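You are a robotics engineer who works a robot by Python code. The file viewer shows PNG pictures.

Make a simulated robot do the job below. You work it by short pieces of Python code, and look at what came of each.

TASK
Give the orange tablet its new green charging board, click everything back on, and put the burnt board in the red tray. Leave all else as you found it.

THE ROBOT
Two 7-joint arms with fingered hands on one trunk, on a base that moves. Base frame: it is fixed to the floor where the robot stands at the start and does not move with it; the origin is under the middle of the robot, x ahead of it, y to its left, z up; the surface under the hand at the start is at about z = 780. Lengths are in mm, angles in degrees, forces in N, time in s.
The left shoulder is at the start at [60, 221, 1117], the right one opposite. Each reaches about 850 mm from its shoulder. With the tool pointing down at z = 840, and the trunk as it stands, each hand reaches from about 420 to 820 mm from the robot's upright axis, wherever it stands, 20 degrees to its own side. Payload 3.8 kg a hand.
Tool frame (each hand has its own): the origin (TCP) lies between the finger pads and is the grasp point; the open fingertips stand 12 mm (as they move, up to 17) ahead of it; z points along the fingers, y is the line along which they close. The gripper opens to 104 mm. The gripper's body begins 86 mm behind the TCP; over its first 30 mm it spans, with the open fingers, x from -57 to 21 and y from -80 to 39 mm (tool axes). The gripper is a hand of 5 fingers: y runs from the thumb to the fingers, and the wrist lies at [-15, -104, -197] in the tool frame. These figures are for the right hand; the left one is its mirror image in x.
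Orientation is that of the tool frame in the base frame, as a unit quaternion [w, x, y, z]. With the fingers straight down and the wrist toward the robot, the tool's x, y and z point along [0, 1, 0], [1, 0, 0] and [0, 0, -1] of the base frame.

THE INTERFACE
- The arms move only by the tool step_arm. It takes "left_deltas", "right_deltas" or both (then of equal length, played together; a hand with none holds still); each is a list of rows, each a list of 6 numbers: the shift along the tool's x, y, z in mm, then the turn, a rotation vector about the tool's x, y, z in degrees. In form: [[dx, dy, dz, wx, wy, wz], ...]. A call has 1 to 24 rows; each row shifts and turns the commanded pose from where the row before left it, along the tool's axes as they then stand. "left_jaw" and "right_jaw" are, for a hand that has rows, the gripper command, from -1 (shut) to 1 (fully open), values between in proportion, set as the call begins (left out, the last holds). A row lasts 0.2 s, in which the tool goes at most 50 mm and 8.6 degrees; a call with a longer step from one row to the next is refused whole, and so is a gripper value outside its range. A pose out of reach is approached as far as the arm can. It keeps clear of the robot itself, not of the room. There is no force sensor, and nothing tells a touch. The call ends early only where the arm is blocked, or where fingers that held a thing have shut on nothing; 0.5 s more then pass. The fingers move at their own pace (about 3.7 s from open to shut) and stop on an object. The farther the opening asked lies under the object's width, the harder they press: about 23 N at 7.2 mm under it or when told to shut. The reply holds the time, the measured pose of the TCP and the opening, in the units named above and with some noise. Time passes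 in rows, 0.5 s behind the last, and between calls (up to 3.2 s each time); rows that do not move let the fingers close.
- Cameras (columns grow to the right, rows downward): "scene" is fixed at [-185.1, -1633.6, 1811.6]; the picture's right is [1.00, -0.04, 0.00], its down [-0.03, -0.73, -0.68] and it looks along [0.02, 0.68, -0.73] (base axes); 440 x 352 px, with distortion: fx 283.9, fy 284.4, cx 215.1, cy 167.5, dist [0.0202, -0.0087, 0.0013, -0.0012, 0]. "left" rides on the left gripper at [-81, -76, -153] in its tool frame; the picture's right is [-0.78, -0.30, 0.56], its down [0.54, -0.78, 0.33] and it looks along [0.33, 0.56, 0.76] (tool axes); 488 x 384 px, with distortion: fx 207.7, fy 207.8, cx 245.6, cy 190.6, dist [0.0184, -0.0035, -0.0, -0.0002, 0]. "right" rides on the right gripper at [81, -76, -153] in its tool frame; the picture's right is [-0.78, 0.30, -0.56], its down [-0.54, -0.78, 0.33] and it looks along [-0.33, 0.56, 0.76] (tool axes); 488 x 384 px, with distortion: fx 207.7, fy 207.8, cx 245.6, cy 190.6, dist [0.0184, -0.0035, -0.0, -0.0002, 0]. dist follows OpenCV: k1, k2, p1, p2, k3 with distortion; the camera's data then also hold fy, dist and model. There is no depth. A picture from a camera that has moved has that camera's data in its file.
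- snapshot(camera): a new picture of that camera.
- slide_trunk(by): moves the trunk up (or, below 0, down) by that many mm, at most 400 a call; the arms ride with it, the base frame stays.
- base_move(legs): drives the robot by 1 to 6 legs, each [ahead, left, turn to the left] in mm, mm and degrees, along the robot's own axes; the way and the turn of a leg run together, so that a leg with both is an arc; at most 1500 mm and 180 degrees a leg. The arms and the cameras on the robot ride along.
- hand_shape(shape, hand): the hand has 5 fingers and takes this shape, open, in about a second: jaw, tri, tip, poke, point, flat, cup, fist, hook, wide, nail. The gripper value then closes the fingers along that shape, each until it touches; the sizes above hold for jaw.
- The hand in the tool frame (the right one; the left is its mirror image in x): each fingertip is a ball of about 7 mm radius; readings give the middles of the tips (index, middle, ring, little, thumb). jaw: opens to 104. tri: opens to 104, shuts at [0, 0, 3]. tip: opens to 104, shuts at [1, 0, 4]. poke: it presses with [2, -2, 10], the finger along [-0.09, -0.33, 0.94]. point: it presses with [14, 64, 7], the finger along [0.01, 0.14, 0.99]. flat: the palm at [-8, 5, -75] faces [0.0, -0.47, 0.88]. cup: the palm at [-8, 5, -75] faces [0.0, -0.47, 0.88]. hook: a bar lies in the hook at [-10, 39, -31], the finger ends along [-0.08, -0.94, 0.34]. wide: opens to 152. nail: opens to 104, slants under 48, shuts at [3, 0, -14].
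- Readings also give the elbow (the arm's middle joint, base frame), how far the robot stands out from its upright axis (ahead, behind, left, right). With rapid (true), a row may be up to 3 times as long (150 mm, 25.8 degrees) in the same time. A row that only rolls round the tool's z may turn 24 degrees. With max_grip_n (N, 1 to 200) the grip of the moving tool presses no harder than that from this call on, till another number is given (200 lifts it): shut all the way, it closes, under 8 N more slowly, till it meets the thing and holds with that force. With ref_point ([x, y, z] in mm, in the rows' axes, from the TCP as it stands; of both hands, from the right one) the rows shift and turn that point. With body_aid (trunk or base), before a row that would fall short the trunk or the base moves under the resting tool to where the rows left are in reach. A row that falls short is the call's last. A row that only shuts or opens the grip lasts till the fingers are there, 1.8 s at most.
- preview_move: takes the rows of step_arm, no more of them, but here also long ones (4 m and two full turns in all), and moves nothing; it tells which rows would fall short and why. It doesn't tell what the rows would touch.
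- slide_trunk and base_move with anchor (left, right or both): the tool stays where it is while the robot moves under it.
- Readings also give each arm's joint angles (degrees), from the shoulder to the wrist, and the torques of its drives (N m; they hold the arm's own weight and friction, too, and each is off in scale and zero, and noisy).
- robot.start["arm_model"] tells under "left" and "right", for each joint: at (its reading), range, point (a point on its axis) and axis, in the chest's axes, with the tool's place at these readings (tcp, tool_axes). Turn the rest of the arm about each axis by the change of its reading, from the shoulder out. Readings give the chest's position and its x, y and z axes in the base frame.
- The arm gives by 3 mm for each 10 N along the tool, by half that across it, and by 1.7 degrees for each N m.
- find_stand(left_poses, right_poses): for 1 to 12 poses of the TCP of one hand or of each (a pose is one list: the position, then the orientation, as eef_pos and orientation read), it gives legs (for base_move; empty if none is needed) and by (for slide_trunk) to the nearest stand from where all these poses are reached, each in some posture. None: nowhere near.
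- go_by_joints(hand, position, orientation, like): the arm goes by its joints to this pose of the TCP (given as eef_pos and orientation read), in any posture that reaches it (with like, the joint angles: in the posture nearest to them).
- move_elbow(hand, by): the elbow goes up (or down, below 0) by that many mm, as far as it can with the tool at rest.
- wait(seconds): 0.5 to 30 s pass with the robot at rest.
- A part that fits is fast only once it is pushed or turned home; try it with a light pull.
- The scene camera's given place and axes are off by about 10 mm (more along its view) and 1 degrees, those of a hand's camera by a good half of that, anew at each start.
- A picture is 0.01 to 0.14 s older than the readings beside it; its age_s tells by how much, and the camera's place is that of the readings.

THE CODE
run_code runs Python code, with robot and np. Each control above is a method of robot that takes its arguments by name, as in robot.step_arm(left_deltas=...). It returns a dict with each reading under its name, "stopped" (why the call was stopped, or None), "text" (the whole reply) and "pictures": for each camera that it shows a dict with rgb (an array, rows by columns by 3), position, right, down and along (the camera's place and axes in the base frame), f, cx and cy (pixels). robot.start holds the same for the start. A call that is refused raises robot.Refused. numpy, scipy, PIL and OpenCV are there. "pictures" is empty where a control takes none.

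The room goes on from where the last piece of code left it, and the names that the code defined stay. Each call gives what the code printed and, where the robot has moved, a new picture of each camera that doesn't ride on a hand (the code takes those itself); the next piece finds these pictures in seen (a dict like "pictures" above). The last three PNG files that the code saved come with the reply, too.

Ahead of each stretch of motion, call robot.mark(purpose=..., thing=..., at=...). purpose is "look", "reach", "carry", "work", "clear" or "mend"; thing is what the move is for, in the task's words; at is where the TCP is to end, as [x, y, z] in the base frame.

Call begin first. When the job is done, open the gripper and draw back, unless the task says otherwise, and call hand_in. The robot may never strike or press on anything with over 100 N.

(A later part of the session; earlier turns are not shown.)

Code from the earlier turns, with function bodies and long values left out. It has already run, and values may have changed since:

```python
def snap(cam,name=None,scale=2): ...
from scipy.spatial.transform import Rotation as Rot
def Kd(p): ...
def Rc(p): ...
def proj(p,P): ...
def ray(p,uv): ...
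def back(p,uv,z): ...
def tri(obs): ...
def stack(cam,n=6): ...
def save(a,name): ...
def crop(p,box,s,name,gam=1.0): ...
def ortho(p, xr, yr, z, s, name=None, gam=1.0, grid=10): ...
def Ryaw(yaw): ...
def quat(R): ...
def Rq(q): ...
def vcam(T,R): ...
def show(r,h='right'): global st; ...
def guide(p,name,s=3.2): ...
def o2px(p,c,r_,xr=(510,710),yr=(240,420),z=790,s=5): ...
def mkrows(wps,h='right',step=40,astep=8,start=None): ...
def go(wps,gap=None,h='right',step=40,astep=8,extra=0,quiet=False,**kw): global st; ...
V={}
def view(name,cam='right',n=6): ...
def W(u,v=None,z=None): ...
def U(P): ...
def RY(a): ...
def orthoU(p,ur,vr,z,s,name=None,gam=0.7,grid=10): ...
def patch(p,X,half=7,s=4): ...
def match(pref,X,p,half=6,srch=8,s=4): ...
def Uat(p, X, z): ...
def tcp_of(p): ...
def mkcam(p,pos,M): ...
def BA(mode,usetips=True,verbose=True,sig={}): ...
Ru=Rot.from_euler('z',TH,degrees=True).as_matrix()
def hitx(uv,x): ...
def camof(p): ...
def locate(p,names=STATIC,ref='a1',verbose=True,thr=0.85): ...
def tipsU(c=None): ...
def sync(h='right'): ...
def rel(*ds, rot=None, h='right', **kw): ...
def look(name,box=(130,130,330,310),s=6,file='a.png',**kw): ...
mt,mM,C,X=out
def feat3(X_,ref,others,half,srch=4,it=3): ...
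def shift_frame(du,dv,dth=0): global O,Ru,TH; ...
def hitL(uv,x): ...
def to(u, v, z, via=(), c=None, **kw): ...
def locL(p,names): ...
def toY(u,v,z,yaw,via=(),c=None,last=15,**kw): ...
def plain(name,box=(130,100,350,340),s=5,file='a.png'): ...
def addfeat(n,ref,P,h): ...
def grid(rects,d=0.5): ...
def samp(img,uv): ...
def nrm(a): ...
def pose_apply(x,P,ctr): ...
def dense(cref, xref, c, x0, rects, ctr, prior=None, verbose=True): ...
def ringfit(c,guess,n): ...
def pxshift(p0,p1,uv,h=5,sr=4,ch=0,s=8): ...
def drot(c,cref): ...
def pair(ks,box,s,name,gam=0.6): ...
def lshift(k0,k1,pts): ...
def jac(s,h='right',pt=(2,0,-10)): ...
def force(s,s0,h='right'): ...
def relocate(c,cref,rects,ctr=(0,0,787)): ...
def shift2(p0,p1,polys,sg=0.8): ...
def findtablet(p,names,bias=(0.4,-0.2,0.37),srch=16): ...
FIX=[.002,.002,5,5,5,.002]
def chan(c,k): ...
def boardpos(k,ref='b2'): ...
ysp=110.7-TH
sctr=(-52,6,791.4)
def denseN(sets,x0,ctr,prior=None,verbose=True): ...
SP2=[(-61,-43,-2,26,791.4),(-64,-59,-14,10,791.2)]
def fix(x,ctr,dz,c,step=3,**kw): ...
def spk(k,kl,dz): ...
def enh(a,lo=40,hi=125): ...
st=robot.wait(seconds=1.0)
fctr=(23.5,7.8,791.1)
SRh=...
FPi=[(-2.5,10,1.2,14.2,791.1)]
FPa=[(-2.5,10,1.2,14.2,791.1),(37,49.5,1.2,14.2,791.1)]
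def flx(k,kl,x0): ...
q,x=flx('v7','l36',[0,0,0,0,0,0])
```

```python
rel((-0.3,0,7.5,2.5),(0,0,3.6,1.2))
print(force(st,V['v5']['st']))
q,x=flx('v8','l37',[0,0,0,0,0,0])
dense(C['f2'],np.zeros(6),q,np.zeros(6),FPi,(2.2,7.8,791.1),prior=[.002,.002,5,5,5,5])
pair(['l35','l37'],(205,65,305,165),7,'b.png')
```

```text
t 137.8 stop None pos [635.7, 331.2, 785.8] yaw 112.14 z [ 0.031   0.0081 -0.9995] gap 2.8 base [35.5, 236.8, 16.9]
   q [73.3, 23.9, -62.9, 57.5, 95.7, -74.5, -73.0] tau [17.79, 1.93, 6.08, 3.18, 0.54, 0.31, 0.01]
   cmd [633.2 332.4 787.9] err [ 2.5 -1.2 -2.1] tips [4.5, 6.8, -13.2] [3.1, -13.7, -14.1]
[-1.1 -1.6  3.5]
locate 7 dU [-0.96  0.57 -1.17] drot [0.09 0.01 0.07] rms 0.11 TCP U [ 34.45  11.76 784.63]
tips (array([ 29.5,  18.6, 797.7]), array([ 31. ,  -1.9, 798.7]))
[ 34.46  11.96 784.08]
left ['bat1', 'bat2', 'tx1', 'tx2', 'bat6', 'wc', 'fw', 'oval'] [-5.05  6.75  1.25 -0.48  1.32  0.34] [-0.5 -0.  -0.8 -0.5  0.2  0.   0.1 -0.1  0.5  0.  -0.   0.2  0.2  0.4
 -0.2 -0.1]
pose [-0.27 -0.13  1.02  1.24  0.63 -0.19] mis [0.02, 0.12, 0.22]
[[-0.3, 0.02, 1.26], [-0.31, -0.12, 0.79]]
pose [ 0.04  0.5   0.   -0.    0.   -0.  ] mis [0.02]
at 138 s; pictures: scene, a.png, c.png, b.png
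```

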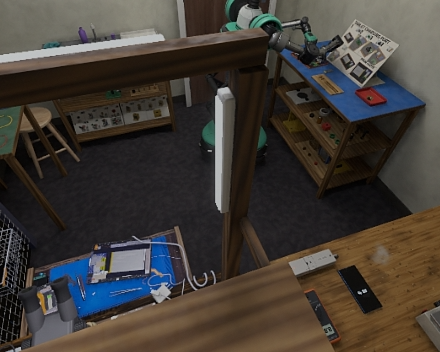

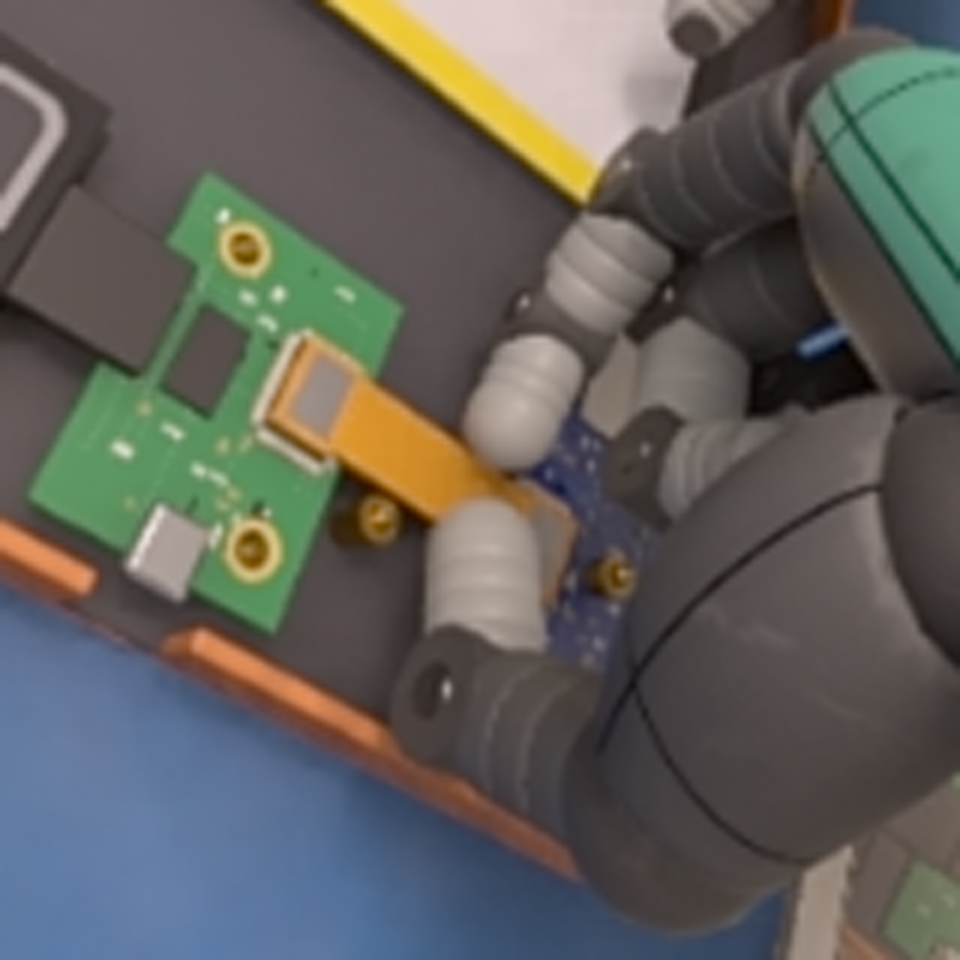

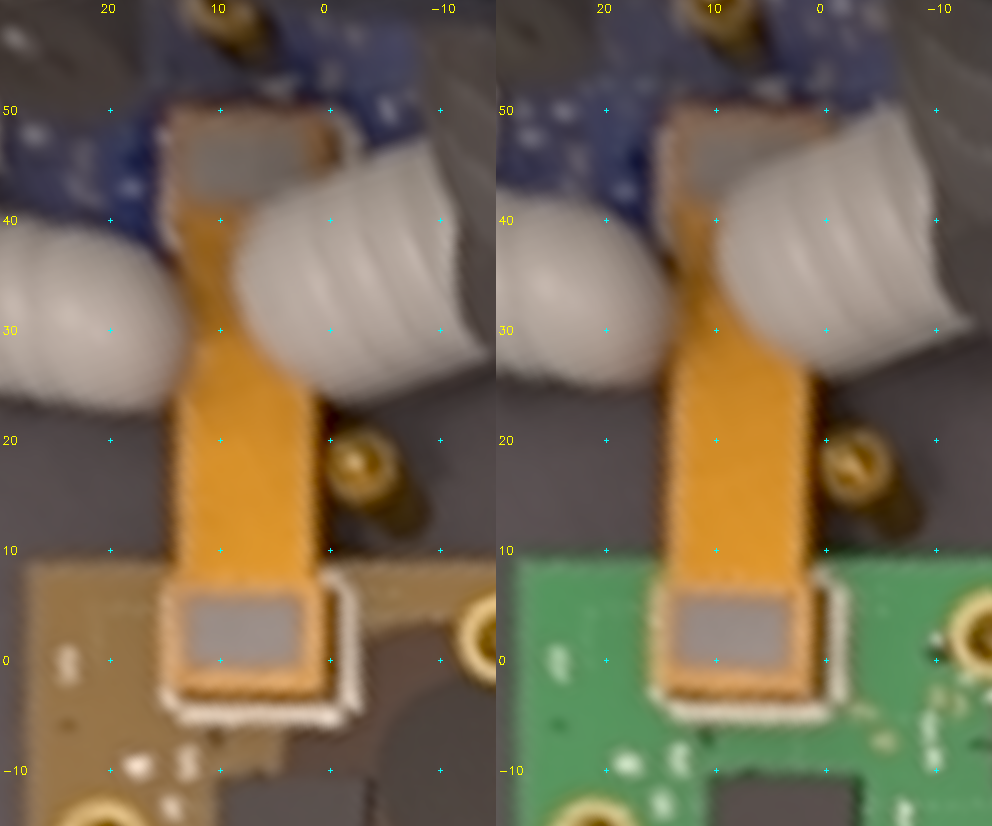

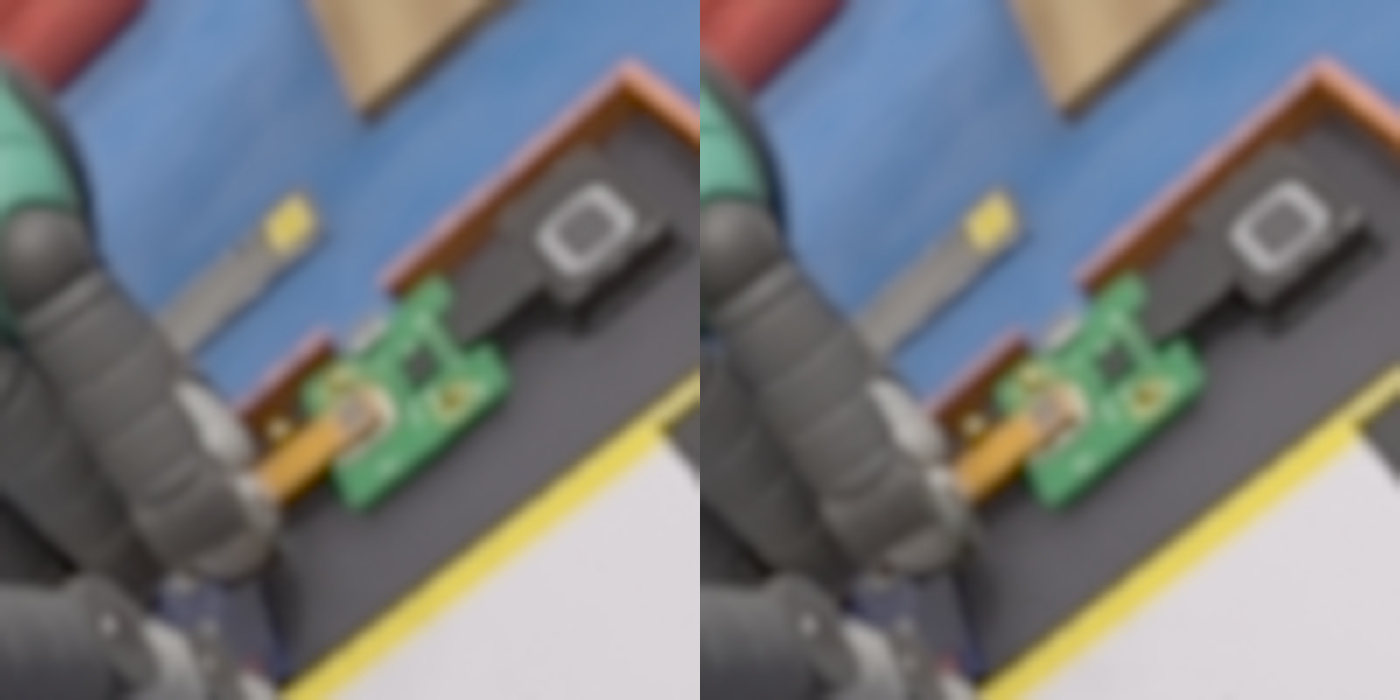

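```python
robot.mark(purpose="clear",thing="ribbon cable",at=W(35,11,796).round().tolist())
rel((0,0,-4,2),quiet=True)
rel((0,0,0),gap=25,quiet=True)
rel((0,0,6,6),(0,0,9,9),quiet=True)
NS=['bat1','bat2','tx1','tx2','oval','wc3','bat7']
c=look('v9',names=NS,box=(170,150,330,310),s=6,file='b.png');C['v9']=c=relocate(c,C['f1'],SRh)
hp=U(np.array(V['a9']['st']['right_eef_pos']));print(hp)
robot.mark(purpose="reach",thing="metal shield",at=W(hp).round().tolist())
toY(hp[0]+2,hp[1],790,ysp,via=[(34,-15,804,90,28),(hp[0]+2,hp[1]+15,801,ysp,45)],last=10,gap=42)
c=look('w1',names=['bat1','bat2','tx1','tx2','oval'],box=(150,60,350,330),s=4)
SRw=[(-56,-35,64,95,788),(-82,-72,-10,100,790.2),(-82,-60,-33,-22,790.2),(-22,8,-34,-24,790.2),(43,80,28,60,788),(13,22,-7,0,792),(55,65,5,15,792),(33,45,-22,-6,786.5)]
q=relocate(c,C['a8'],SRw);print(U(q['T']).round(2),U(C['a8']['T']).round(2))
T2=[.002,.002,5,5,5,5]
for ref,cc in (('f1',C['v9']),('a8',q)):
    print(ref,U(cc['position']).round());dense(C[ref],np.zeros(6),cc,np.zeros(6),FPa[:1],(2.2,7.8,791.1),prior=T2)
dense(C['a8'],np.zeros(6),q,np.zeros(6),FPa[1:],(45,7.8,791.1),prior=T2)
print('speaker');dense(C['a8'],np.zeros(6),q,np.zeros(6),SP2[:1],sctr,prior=T2)
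save(np.hstack([orthoU(k,(-70,70),(-32,36),791.1,7) for k in (C['a8'],q)]),'c.png')
```

```text
locate 7 dU [ 0.76  0.05 -0.73] drot [-0.1   0.05  0.05] rms 0.08 TCP U [ 34.56  12.31 800.37]
tips (array([ 32.5,  32.7, 813.5]), array([ 31.8,  -7.3, 815.2]))
[  28.39512684 -110.45231382  773.3       ]
t 142.1 stop None pos [676.8, 214.0, 790.2] yaw 110.62 z [ 6.3e-03 -9.0e-04 -1.0e+00] gap 41.3 base [35.5, 236.8, 16.9]
   q [73.9, 32.6, -60.0, 50.9, 100.3, -82.1, -84.3] tau [15.91, 3.12, 4.71, 2.39, 0.37, 0.13, 0.1]
   cmd [674.8 216.6 789.1] err [ 2.  -2.6  1.1] tips [0.9, 28.1, -14.0] [0.2, -28.8, -14.5]
locate 5 dU [-0.48  0.14 -0.31] drot [-0.08  0.2   0.14] rms 0.1 TCP U [  29.74 -112.76  789.89]
tips (array([ 29.3, -84.6, 803.8]), array([  29. , -141.5,  804.5]))
[  29.53 -111.98  789.77] [  34.7  -122.9   789.79]
f1 [-58. -66. 953.]
pose [-0.17  0.42  0.   -0.   -0.   -0.  ] mis [0.01]
a8 [ -61. -188.  945.]
pose [-0.09  0.17  0.    0.   -0.    0.  ] mis [0.02]
pose [-0.18 -0.33 -0.    0.    0.   -0.  ] mis [0.02]
speaker
pose [-0.11  0.15 -0.   -0.   -0.    0.  ] mis [0.01]
at 142 s; pictures: scene, b.png, a.png, c.png
```

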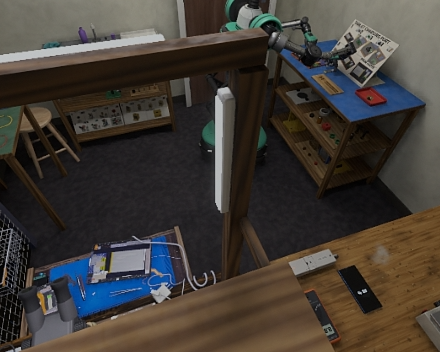

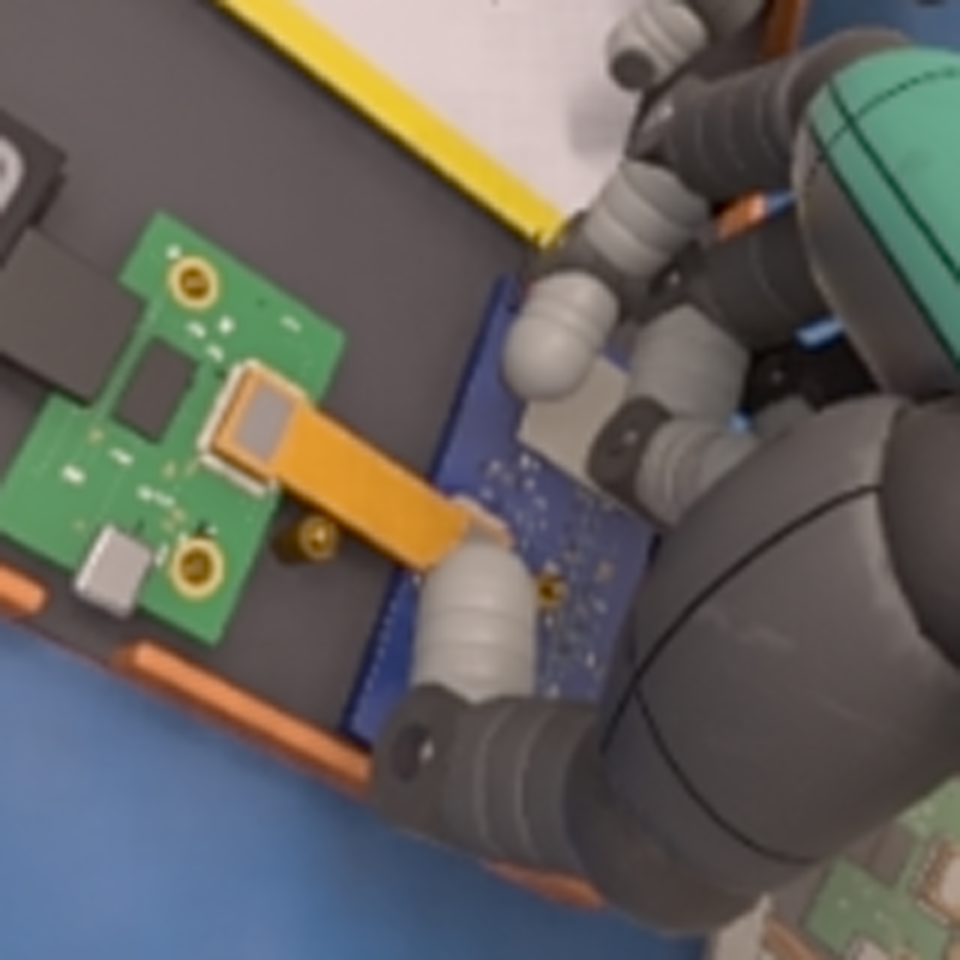

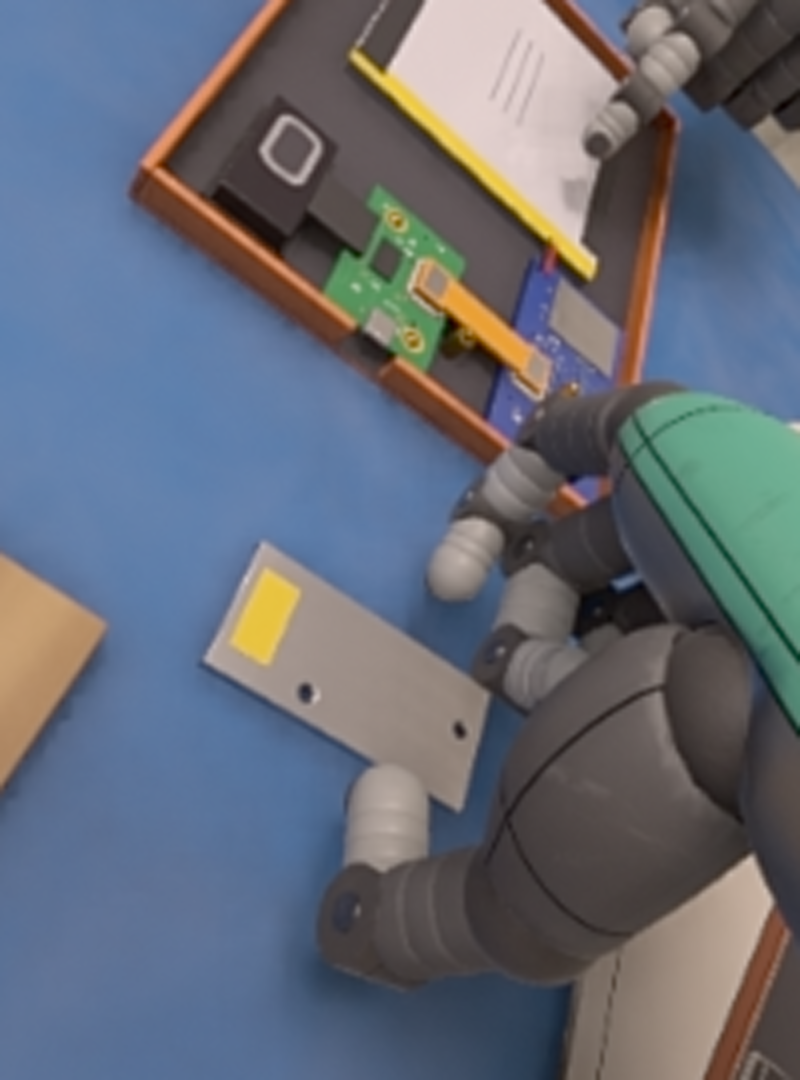

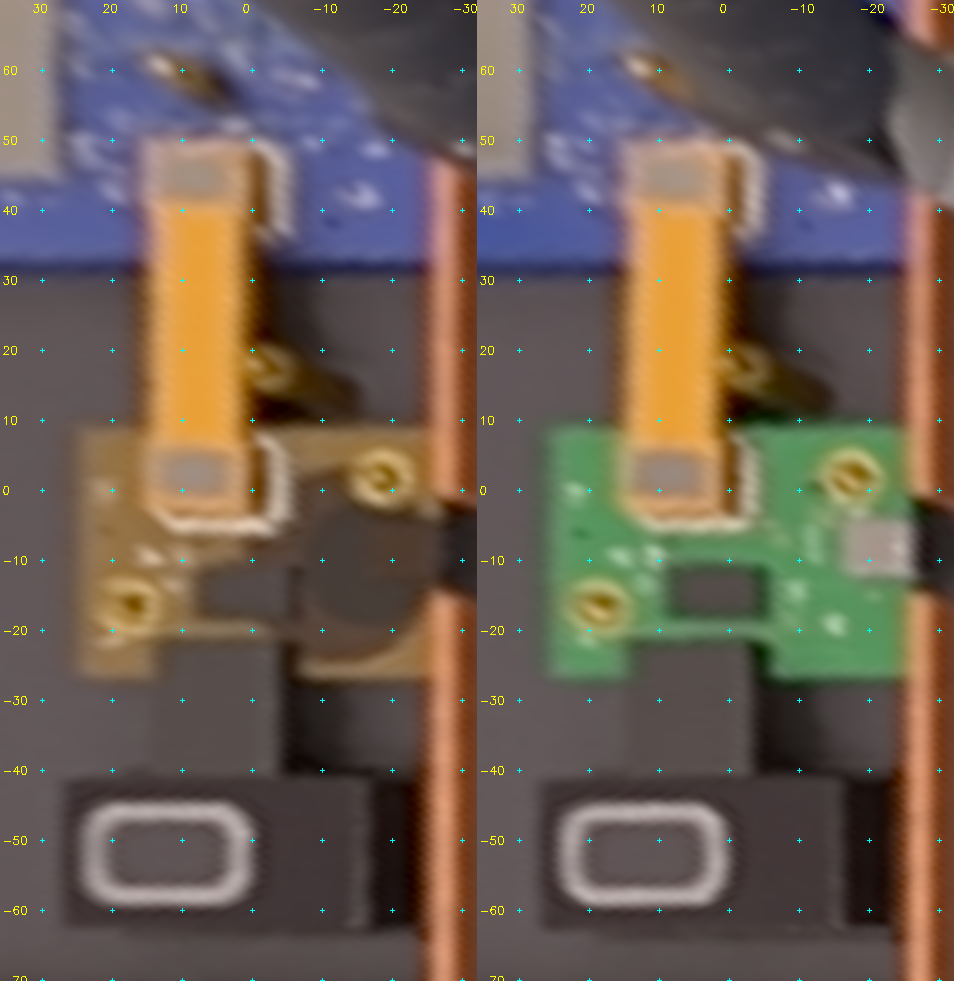

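```python
hctr=(38,4,792.8)
HP=[(-5.5,9,-5,21,792.8)]
xh=dense(C['a3'],np.zeros(6),c,[hp[0]-34,hp[1]-9,-11.5,0,0,-1],HP,hctr,prior=FIX)
save(np.hstack([orthoU(C['a3'],(-15,75),(-17,33),792.8,10),orthoU(c,(-20,70),(-137,-87),781.3,10)]),'c.png')
print(feat3(pose_apply(xh,np.array([[1.5,7.5,792.8]]),np.array(hctr))[0],'w1',['v1','v3'],9))
```

```text
pose [  -4.15 -118.08  -11.5     0.      0.     -1.77] mis [0.01]
(array([  -4.9346084 , -111.63031061,  785.86399726]), [array([-0.8, -0.5]), array([1.4, 0.5]), array([-0.8, -0.1])])
at 142 s; pictures: c.png
```

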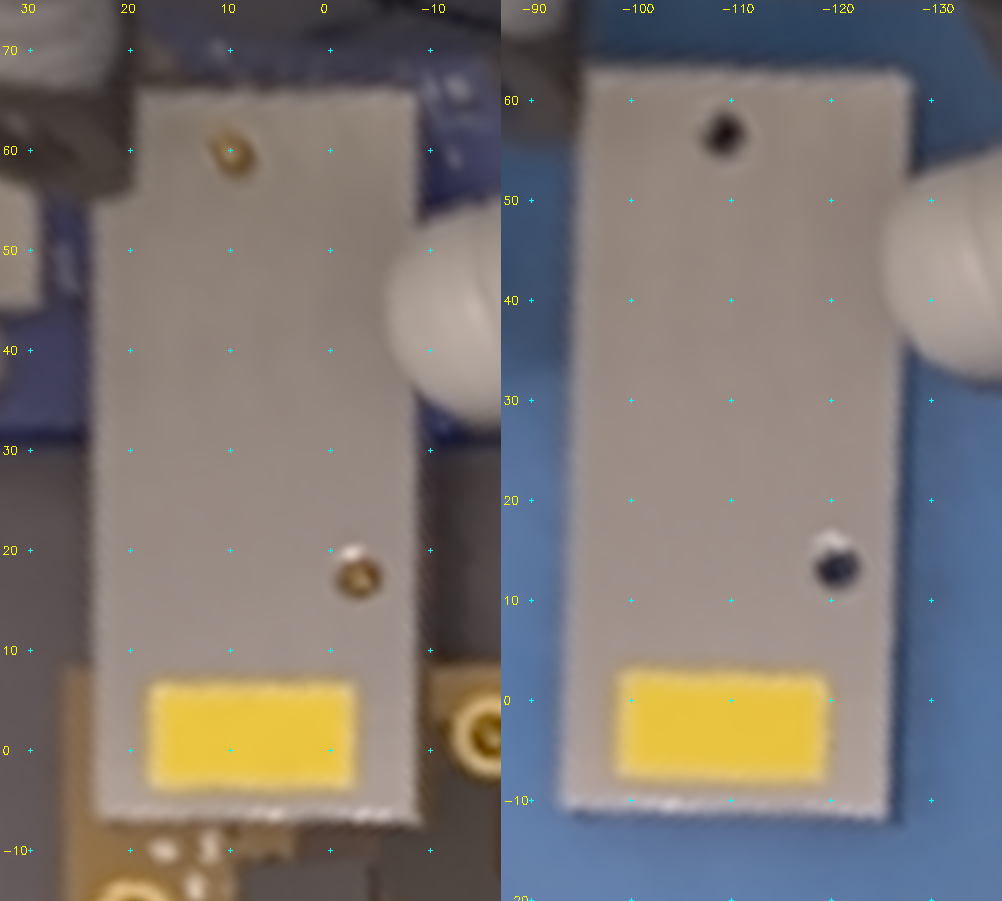

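```python
toY(30.2,-110.6,773.3,88.5,via=[(30.2,-110.6,781,88.5,5)],last=4)
c=look('w2',names=['bat1','bat2','tx1','tx2','oval'],box=(170,150,330,310),s=5,file='b.png');print(force(st,V['w1']['st']))
rel((0,0,0),gap=0,max_grip_n=12)
robot.mark(purpose="carry",thing="metal shield",at=W(35,9,784).round().tolist())
rel((0,0,8,4),(0,2,16,8))
c=look('w3',names=['bat1','bat2','tx1','tx2','oval'],box=(170,150,330,310),s=6)
print([pxshift(V['a8'],V['w3'],uv,h,6,None) for uv,h in [((223,213),9),((234,232),3),((275.5,242),2)]])
```

```text
t 143.5 stop None pos [674.5, 216.9, 772.7] yaw 110.28 z [ 0.007  -0.0049 -1.    ] gap 42.0 base [35.5, 236.8, 16.9]
   q [72.7, 31.6, -60.0, 49.5, 99.8, -80.6, -85.2] tau [15.06, 3.64, 5.21, 1.68, 0.27, 0.01, 0.03]
   cmd [674.4 218.8 772.5] err [ 0.1 -1.9  0.2] tips [0.9, 28.1, -14.0] [0.2, -28.8, -14.5]
locate 5 dU [1.05 0.52 0.42] drot [ 0.18  0.07 -0.  ] rms 0.07 TCP U [  30.2  -108.84  773.12]
tips (array([ 30. , -80.7, 787. ]), array([  29.2, -137.6,  787.7]))
[-0.3 -0.7 -0.1]
t 145.0 stop None pos [674.1, 216.2, 774.3] yaw 110.28 z [ 0.007  -0.0049 -1.    ] gap 26.5 base [35.5, 236.7, 16.9]
   q [72.7, 31.7, -60.0, 49.6, 99.7, -80.7, -85.1] tau [13.58, 3.11, 4.13, 2.36, 0.3, 0.06, 0.03]
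   cmd [674.4 218.8 772.5] err [-0.3 -2.6  1.8] tips [2.2, 19.5, -13.6] [1.4, -23.0, -15.5]
t 146.4 stop None pos [674.5, 219.3, 797.4] yaw 110.28 z [ 0.007  -0.0049 -1.    ] gap 25.5 base [35.5, 236.8, 16.9]
   q [73.8, 32.8, -59.3, 52.6, 99.6, -82.1, -82.2] tau [16.12, 2.9, 5.6, 2.59, 0.53, 0.04, 0.02]
   cmd [673.7 220.6 796.5] err [ 0.8 -1.3  0.9] tips [3.2, 19.9, -13.1] [2.8, -21.9, -13.6]
locate 4 dU [-0.18 -0.07 -0.42] drot [-0.01  0.19 -0.13] rms 0.08 TCP U [  29.86 -107.19  796.98]
tips (array([ 27.2, -87.1, 809.9]), array([  26.4, -128.9,  810.7]))
[(array([-0.75, -0.5 ]), 0.99), (array([-1.   , -0.375]), 0.99), (array([-0.75, -1.  ]), 0.71)]
at 146 s; pictures: scene, b.png, a.png
```

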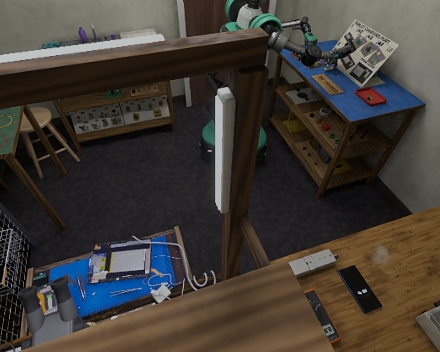

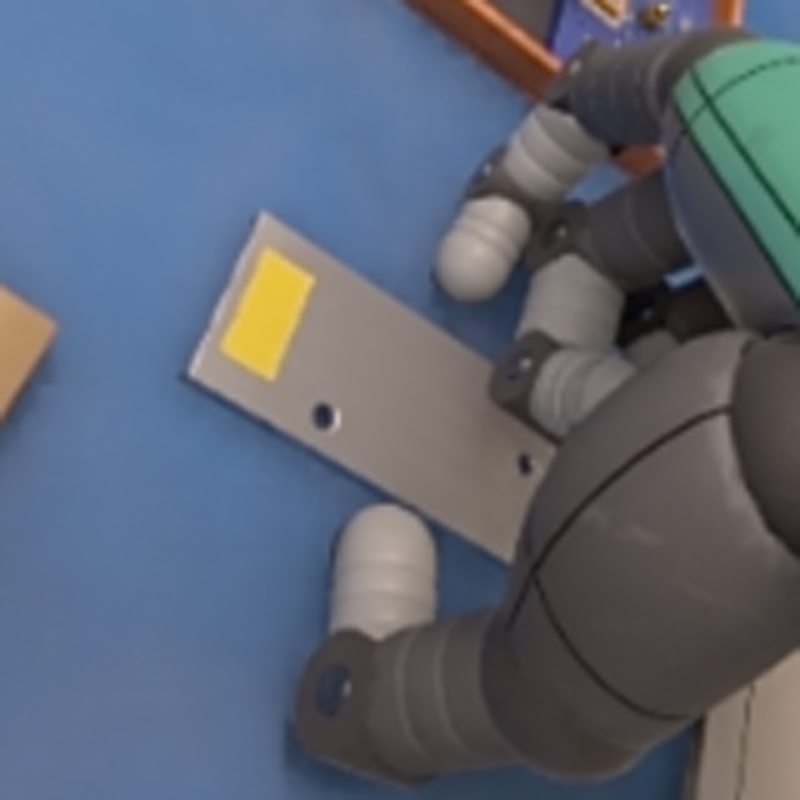

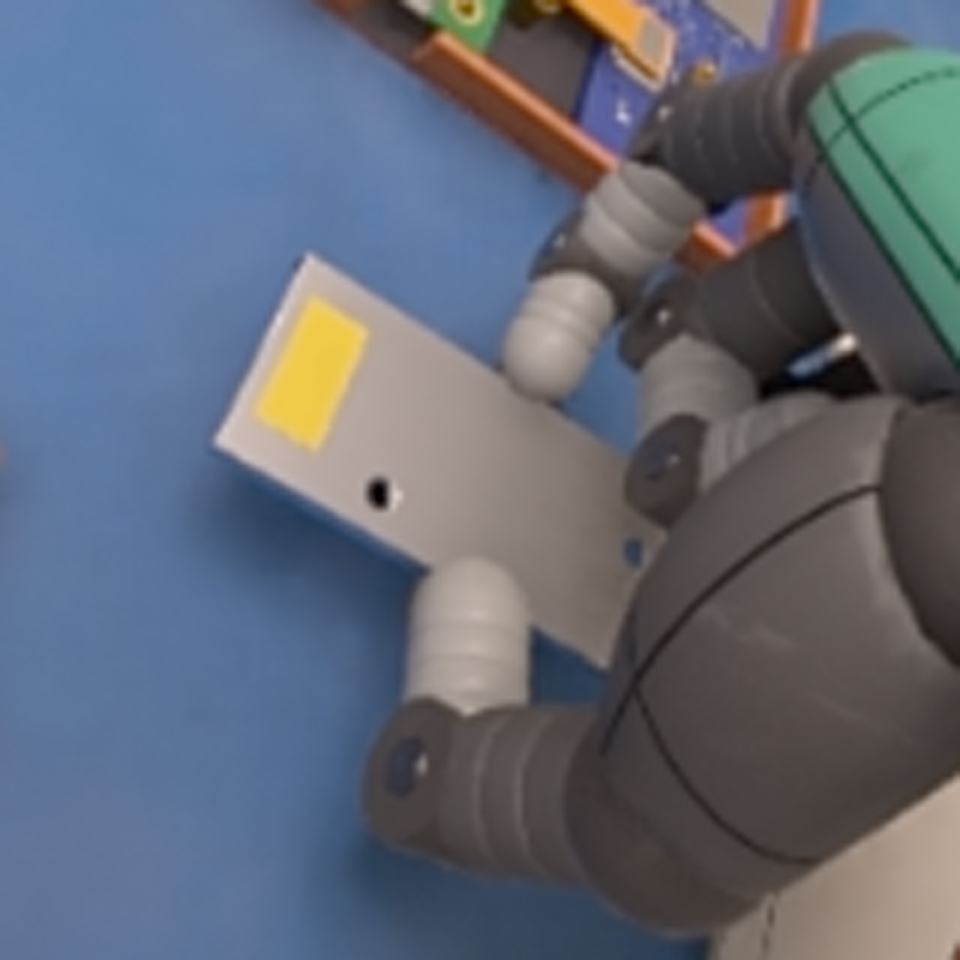

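```python
toY(35,8.5,791,90,via=[(31,-85,805,89,25),(35,0,804,90,43),(35,8.5,797,90,12)],last=6)
HR=[(-5.5,9,-5,21,792.8),(13,23,-7.5,2,792.8),(56,63.5,6,12.5,792.8)]
HPts=np.array([[17.5,-2.3,791],[59.7,10,791]])
def shd(k,kl,x0):
    c=look(k,names=NS,box=(170,150,330,310),s=6);view(kl,'left')
    q=C[k]=relocate(c,C['a4'],SRh);print(U(q['T']).round(2))
    CL=locL(V[kl],['bat1','bat2','tx1','tx2','bat6','wc','fw','oval'])
    x=denseN([(C['a4'],q,HR[:1],0),(Cw,q,HR[1:],0),(C['a1'],CL,HR[:1],1.1)],x0,hctr)
    print((pose_apply(x,HPts,np.array(hctr))-HPts).round(2).tolist())
    x2=denseN([(C['a4'],q,HR[:1],0),(Cw,q,HR[1:],0)],x0,hctr,prior=[.002,.002,1,.01,.002,.002])
    print((pose_apply(x2,HPts,np.array(hctr))-HPts).round(2).tolist())
    save(np.hstack([orthoU(C['a6'],(-15,75),(-17,33),792.8,10),orthoU(q,(-15,75),(-17,33),792.8+x0[2],10)]),'c.png')
    return q,x,x2
# template with empty holes: the view of the shield on the mat, carried to the seated place
xw=dense(C['a3'],np.zeros(6),C['w1'],[-4.9,-119,-9.6,0,0,-1.8],HR,hctr,prior=[.002,.002,.002,5,5,.002])
D=Ru@Rot.from_rotvec(xw[3:],degrees=True).as_matrix().T@Ru.T;cw=W(np.array(hctr,float))
Cw=mkcam(C['w1'],D@(C['w1']['position']-cw-Ru@xw[:3])+cw,Rc(C['w1'])@D.T)
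q,x,x2=shd('w4','l38',[0,0,7,0,0,0])
```

```text
t 147.8 stop None pos [637.1, 327.8, 789.7] yaw 111.43 z [ 0.0035 -0.0075 -1.    ] gap 25.5 base [35.5, 236.7, 16.9]
   q [74.6, 23.1, -63.3, 54.9, 96.6, -76.0, -72.7] tau [16.31, 1.08, 5.51, 2.52, 0.49, 0.37, -0.05]
   cmd [635.6 330.  790.6] err [ 1.5 -2.2 -0.9] tips [3.2, 19.9, -13.1] [2.8, -21.9, -13.6]
pose [  -5.51 -119.93   -7.59   -0.     -0.     -1.74] mis [0.01, 0.12, 0.14]
locate 7 dU [0.15 0.48 0.13] drot [-0.02 -0.02  0.05] rms 0.1 TCP U [ 35.61   7.99 789.83]
tips (array([ 32.5,  28. , 802.8]), array([ 32.7, -13.8, 803.6]))
[ 35.6    8.07 789.44]
left ['bat1', 'bat2', 'tx1', 'tx2', 'bat6', 'wc', 'fw', 'oval'] [-5.33  7.45  0.89 -0.24  1.43  0.39] [-0.5  0.  -0.8 -0.5  0.2 -0.   0.1 -0.1  0.5  0.1 -0.   0.1  0.2  0.4
 -0.2 -0.1]
pose [-0.16 -1.2   7.36  2.14 -3.9  -1.06] mis [0.07, 0.03, 0.2, 0.24]
[[-0.1, -0.73, 5.73], [0.01, -1.57, 9.06]]
pose [ 0.03 -1.03  7.    1.73 -4.24 -1.17] mis [0.07, 0.03, 0.2]
[[0.11, -0.54, 5.3], [0.22, -1.45, 8.79]]
at 148 s; pictures: scene, a.png, c.png
```

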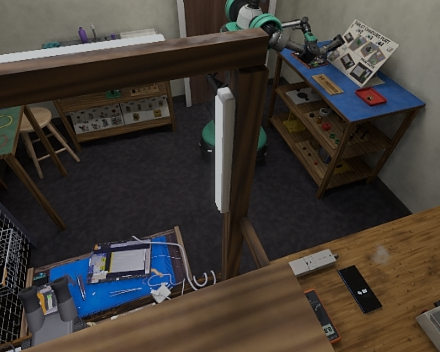

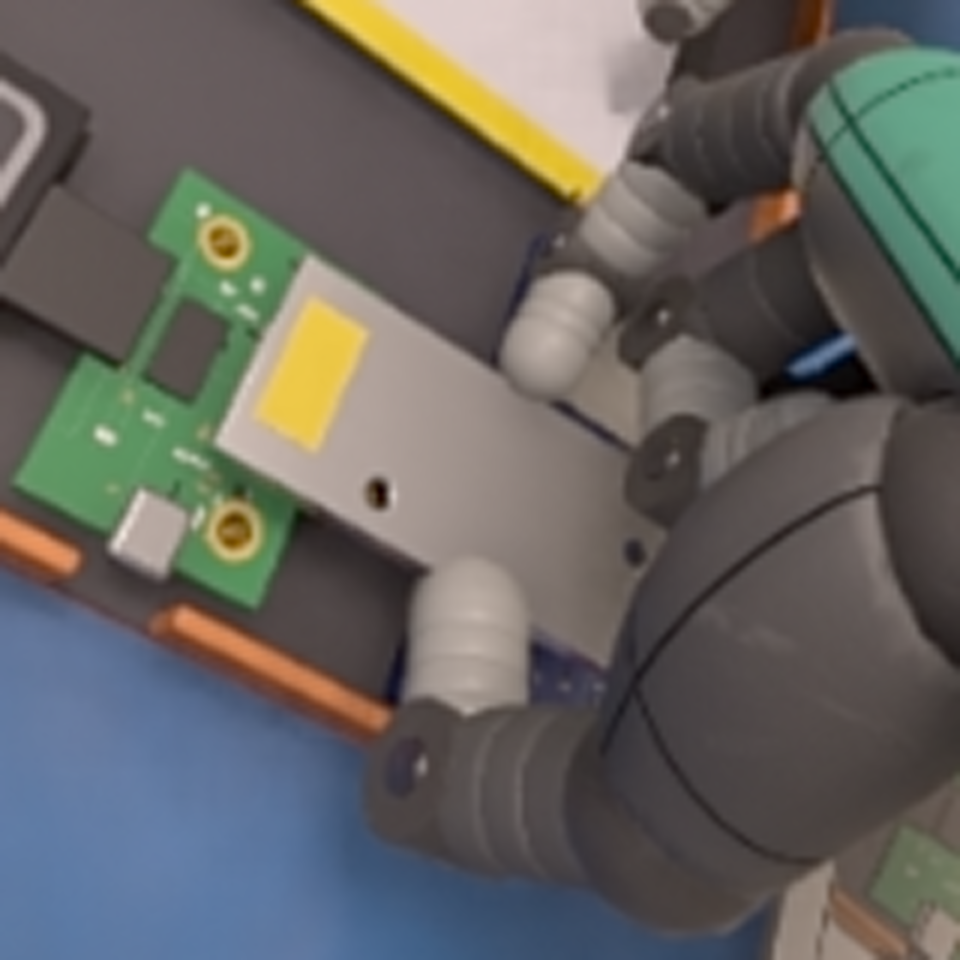

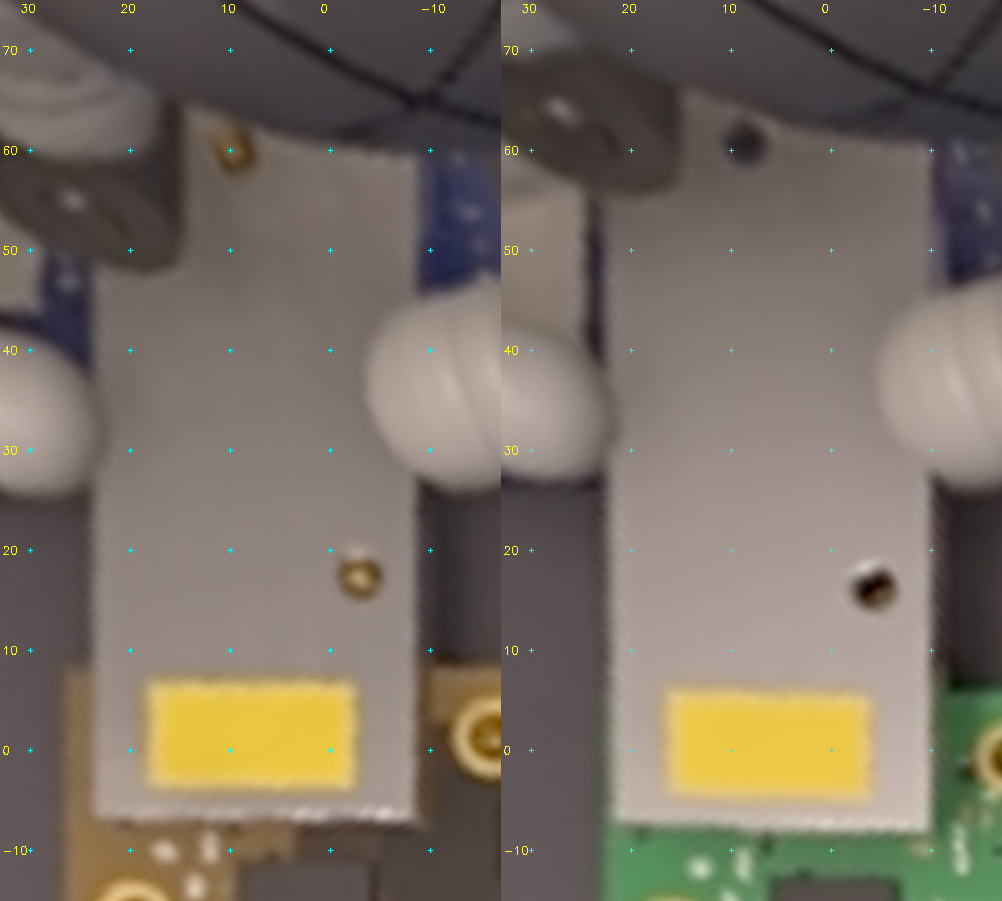

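```python
fix([-0.05,-1.1,7.2,1.0,-3.8,-1.1],hctr,4.0,q)
q,x,x2=shd('w5','l39',[0,0,4,0,0,0])
```

```text
t 148.8 stop None pos [636.3, 329.3, 786.4] yaw 112.66 z [-0.0482 -0.0443 -0.9979] gap 25.5 base [35.5, 236.8, 16.9]
   q [76.4, 19.1, -64.0, 47.6, 97.1, -80.0, -74.5] tau [16.98, 0.73, 5.09, 2.49, 0.53, 0.24, 0.05]
   cmd [634.6 330.5 787.5] err [ 1.7 -1.2 -1.1] tips [3.2, 19.9, -13.1] [2.8, -21.9, -13.6]
locate 7 dU [-0.62 -0.48  0.18] drot [-0.14  0.03 -0.01] rms 0.07 TCP U [ 34.65   8.72 786.58]
tips (array([ 31.9,  28.9, 799.4]), array([ 33.1, -12.9, 800.9]))
[ 34.62   8.74 786.19]
left ['bat1', 'bat2', 'tx1', 'tx2', 'bat6', 'wc', 'fw', 'oval'] [-5.39  7.59  0.8  -0.23  1.46  0.39] [-0.5 -0.  -0.8 -0.5  0.2 -0.   0.1 -0.1  0.5  0.1 -0.   0.1  0.2  0.4
 -0.2 -0.1]
pose [-0.47 -0.32  3.37  0.77  0.91 -0.15] mis [0.04, 0.04, 0.29, 0.24]
[[-0.51, -0.24, 3.61], [-0.48, -0.35, 3.1]]
pose [-0.77 -0.61  4.   -0.21  1.08 -0.06] mis [0.03, 0.04, 0.29]
[[-0.8, -0.59, 4.41], [-0.8, -0.64, 3.57]]
at 149 s; pictures: scene, a.png, c.png
```

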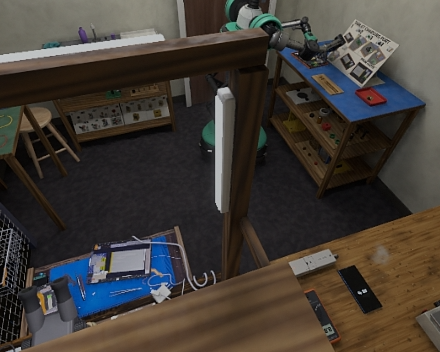

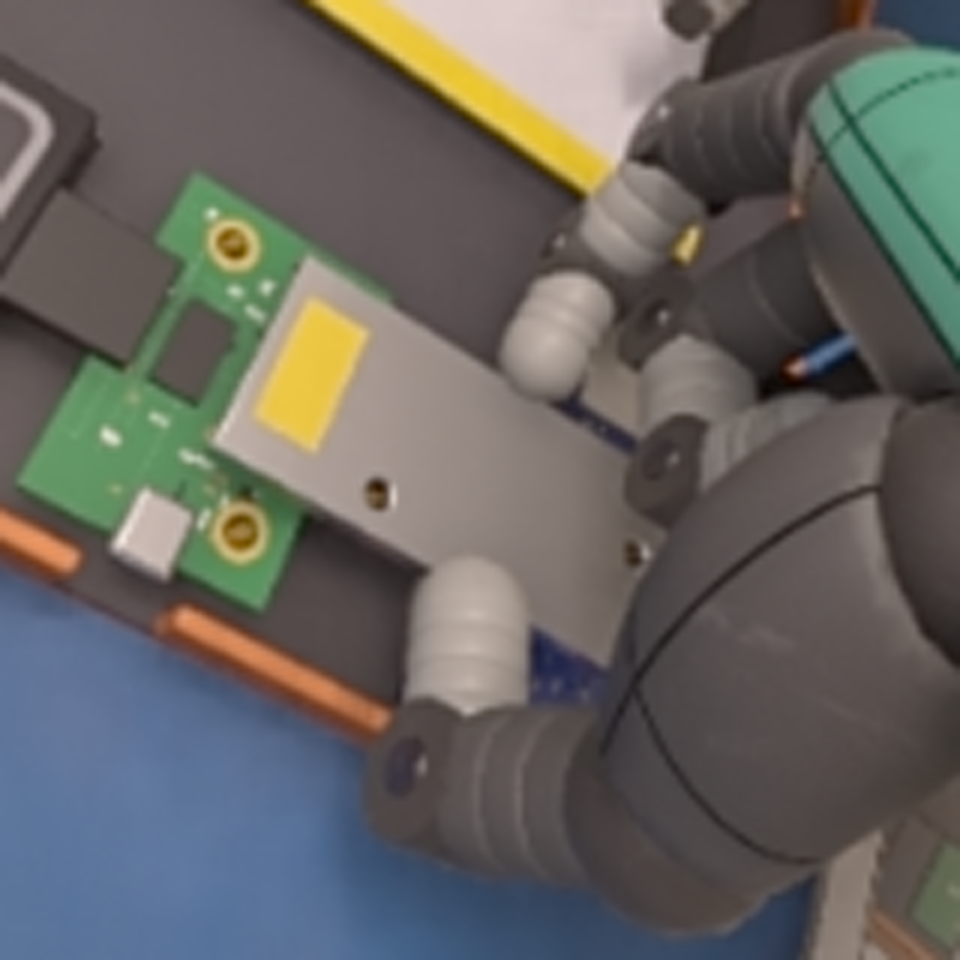

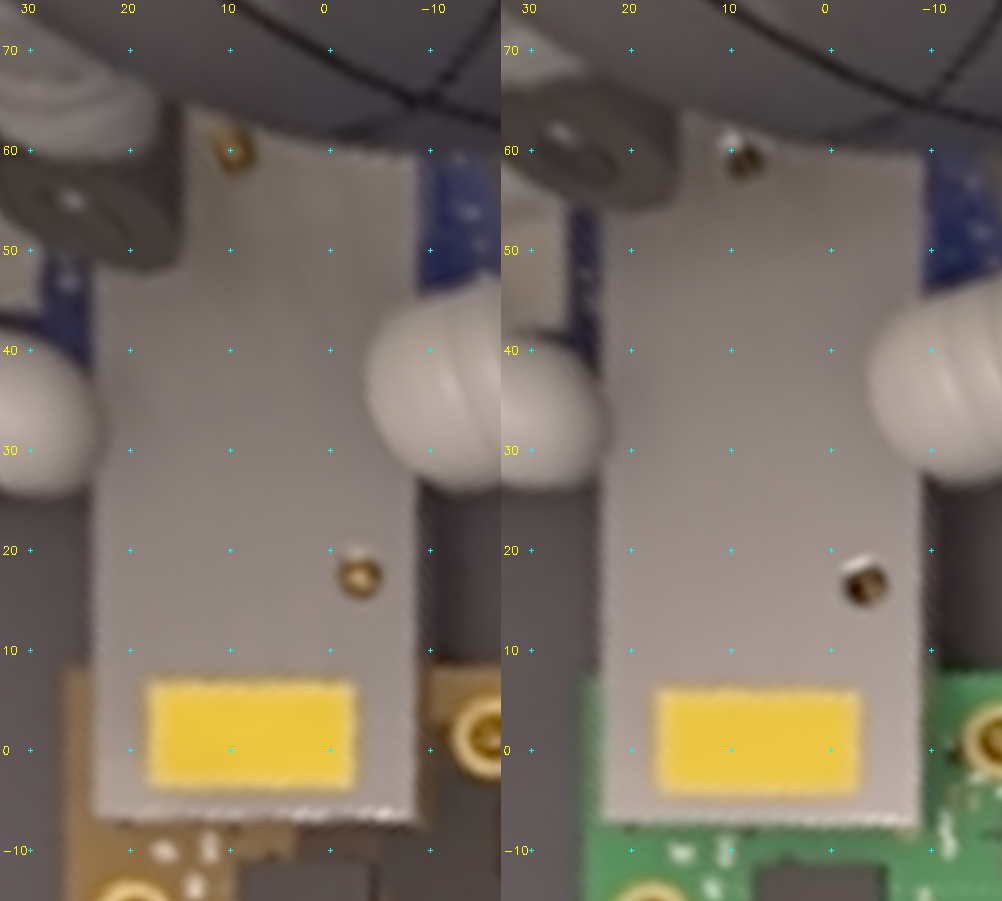

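```python
robot.mark(purpose="work",thing="metal shield: click onto its posts",at=W(35,9,783).round().tolist())
rel((0.4,0.4,-1.2),(0,0,-5.4,1.35),extra=1)
q,x,x2=shd('w6','l40',[0,0,0,0,0,0]);print(force(st,V['w5']['st']))
dense(C['a4'],np.zeros(6),q,np.zeros(6),HR,hctr,prior=FIX)
```

```text
t 150.0 stop None pos [637.3, 329.4, 784.8] yaw 112.43 z [-0.0464 -0.0438 -0.998 ] gap 24.8 base [35.5, 236.7, 16.8]
   q [76.2, 18.5, -63.9, 46.5, 97.0, -79.7, -75.1] tau [14.81, -2.1, 4.17, 2.61, 0.31, 0.58, -0.14]
   cmd [634.8 331.  780.9] err [ 2.5 -1.6  3.9] tips [3.2, 19.9, -13.1] [2.3, -23.4, -14.0]
locate 7 dU [-0.95  0.19 -1.36] drot [-0.09  0.04  0.07] rms 0.07 TCP U [ 35.29   9.11 783.44]
tips (array([ 32.6,  29.3, 796.2]), array([ 34.1, -14. , 798.1]))
[ 35.24   9.21 782.65]
left ['bat1', 'bat2', 'tx1', 'tx2', 'bat6', 'wc', 'fw', 'oval'] [-4.28  6.64  1.15 -0.22  1.36  0.34] [-0.5  0.  -0.8 -0.5  0.2 -0.   0.1 -0.1  0.6  0.  -0.   0.1  0.2  0.4
 -0.2 -0.1]
pose [ 0.1  -0.02 -0.41  2.13  1.6   1.29] mis [0.03, 0.14, 0.33, 0.23]
[[0.2, -0.42, -0.08], [-0.1, 0.54, -0.78]]
pose [-0.11 -0.2   0.    1.62  1.69  1.34] mis [0.02, 0.14, 0.33]
[[-0.01, -0.63, 0.42], [-0.32, 0.36, -0.46]]
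[ 1.2  2.  -4.6]
pose [ 0.4  -0.18  0.    0.   -0.    0.18] mis [0.04, 0.04, 0.3]
at 150 s; pictures: scene, a.png, c.png
```

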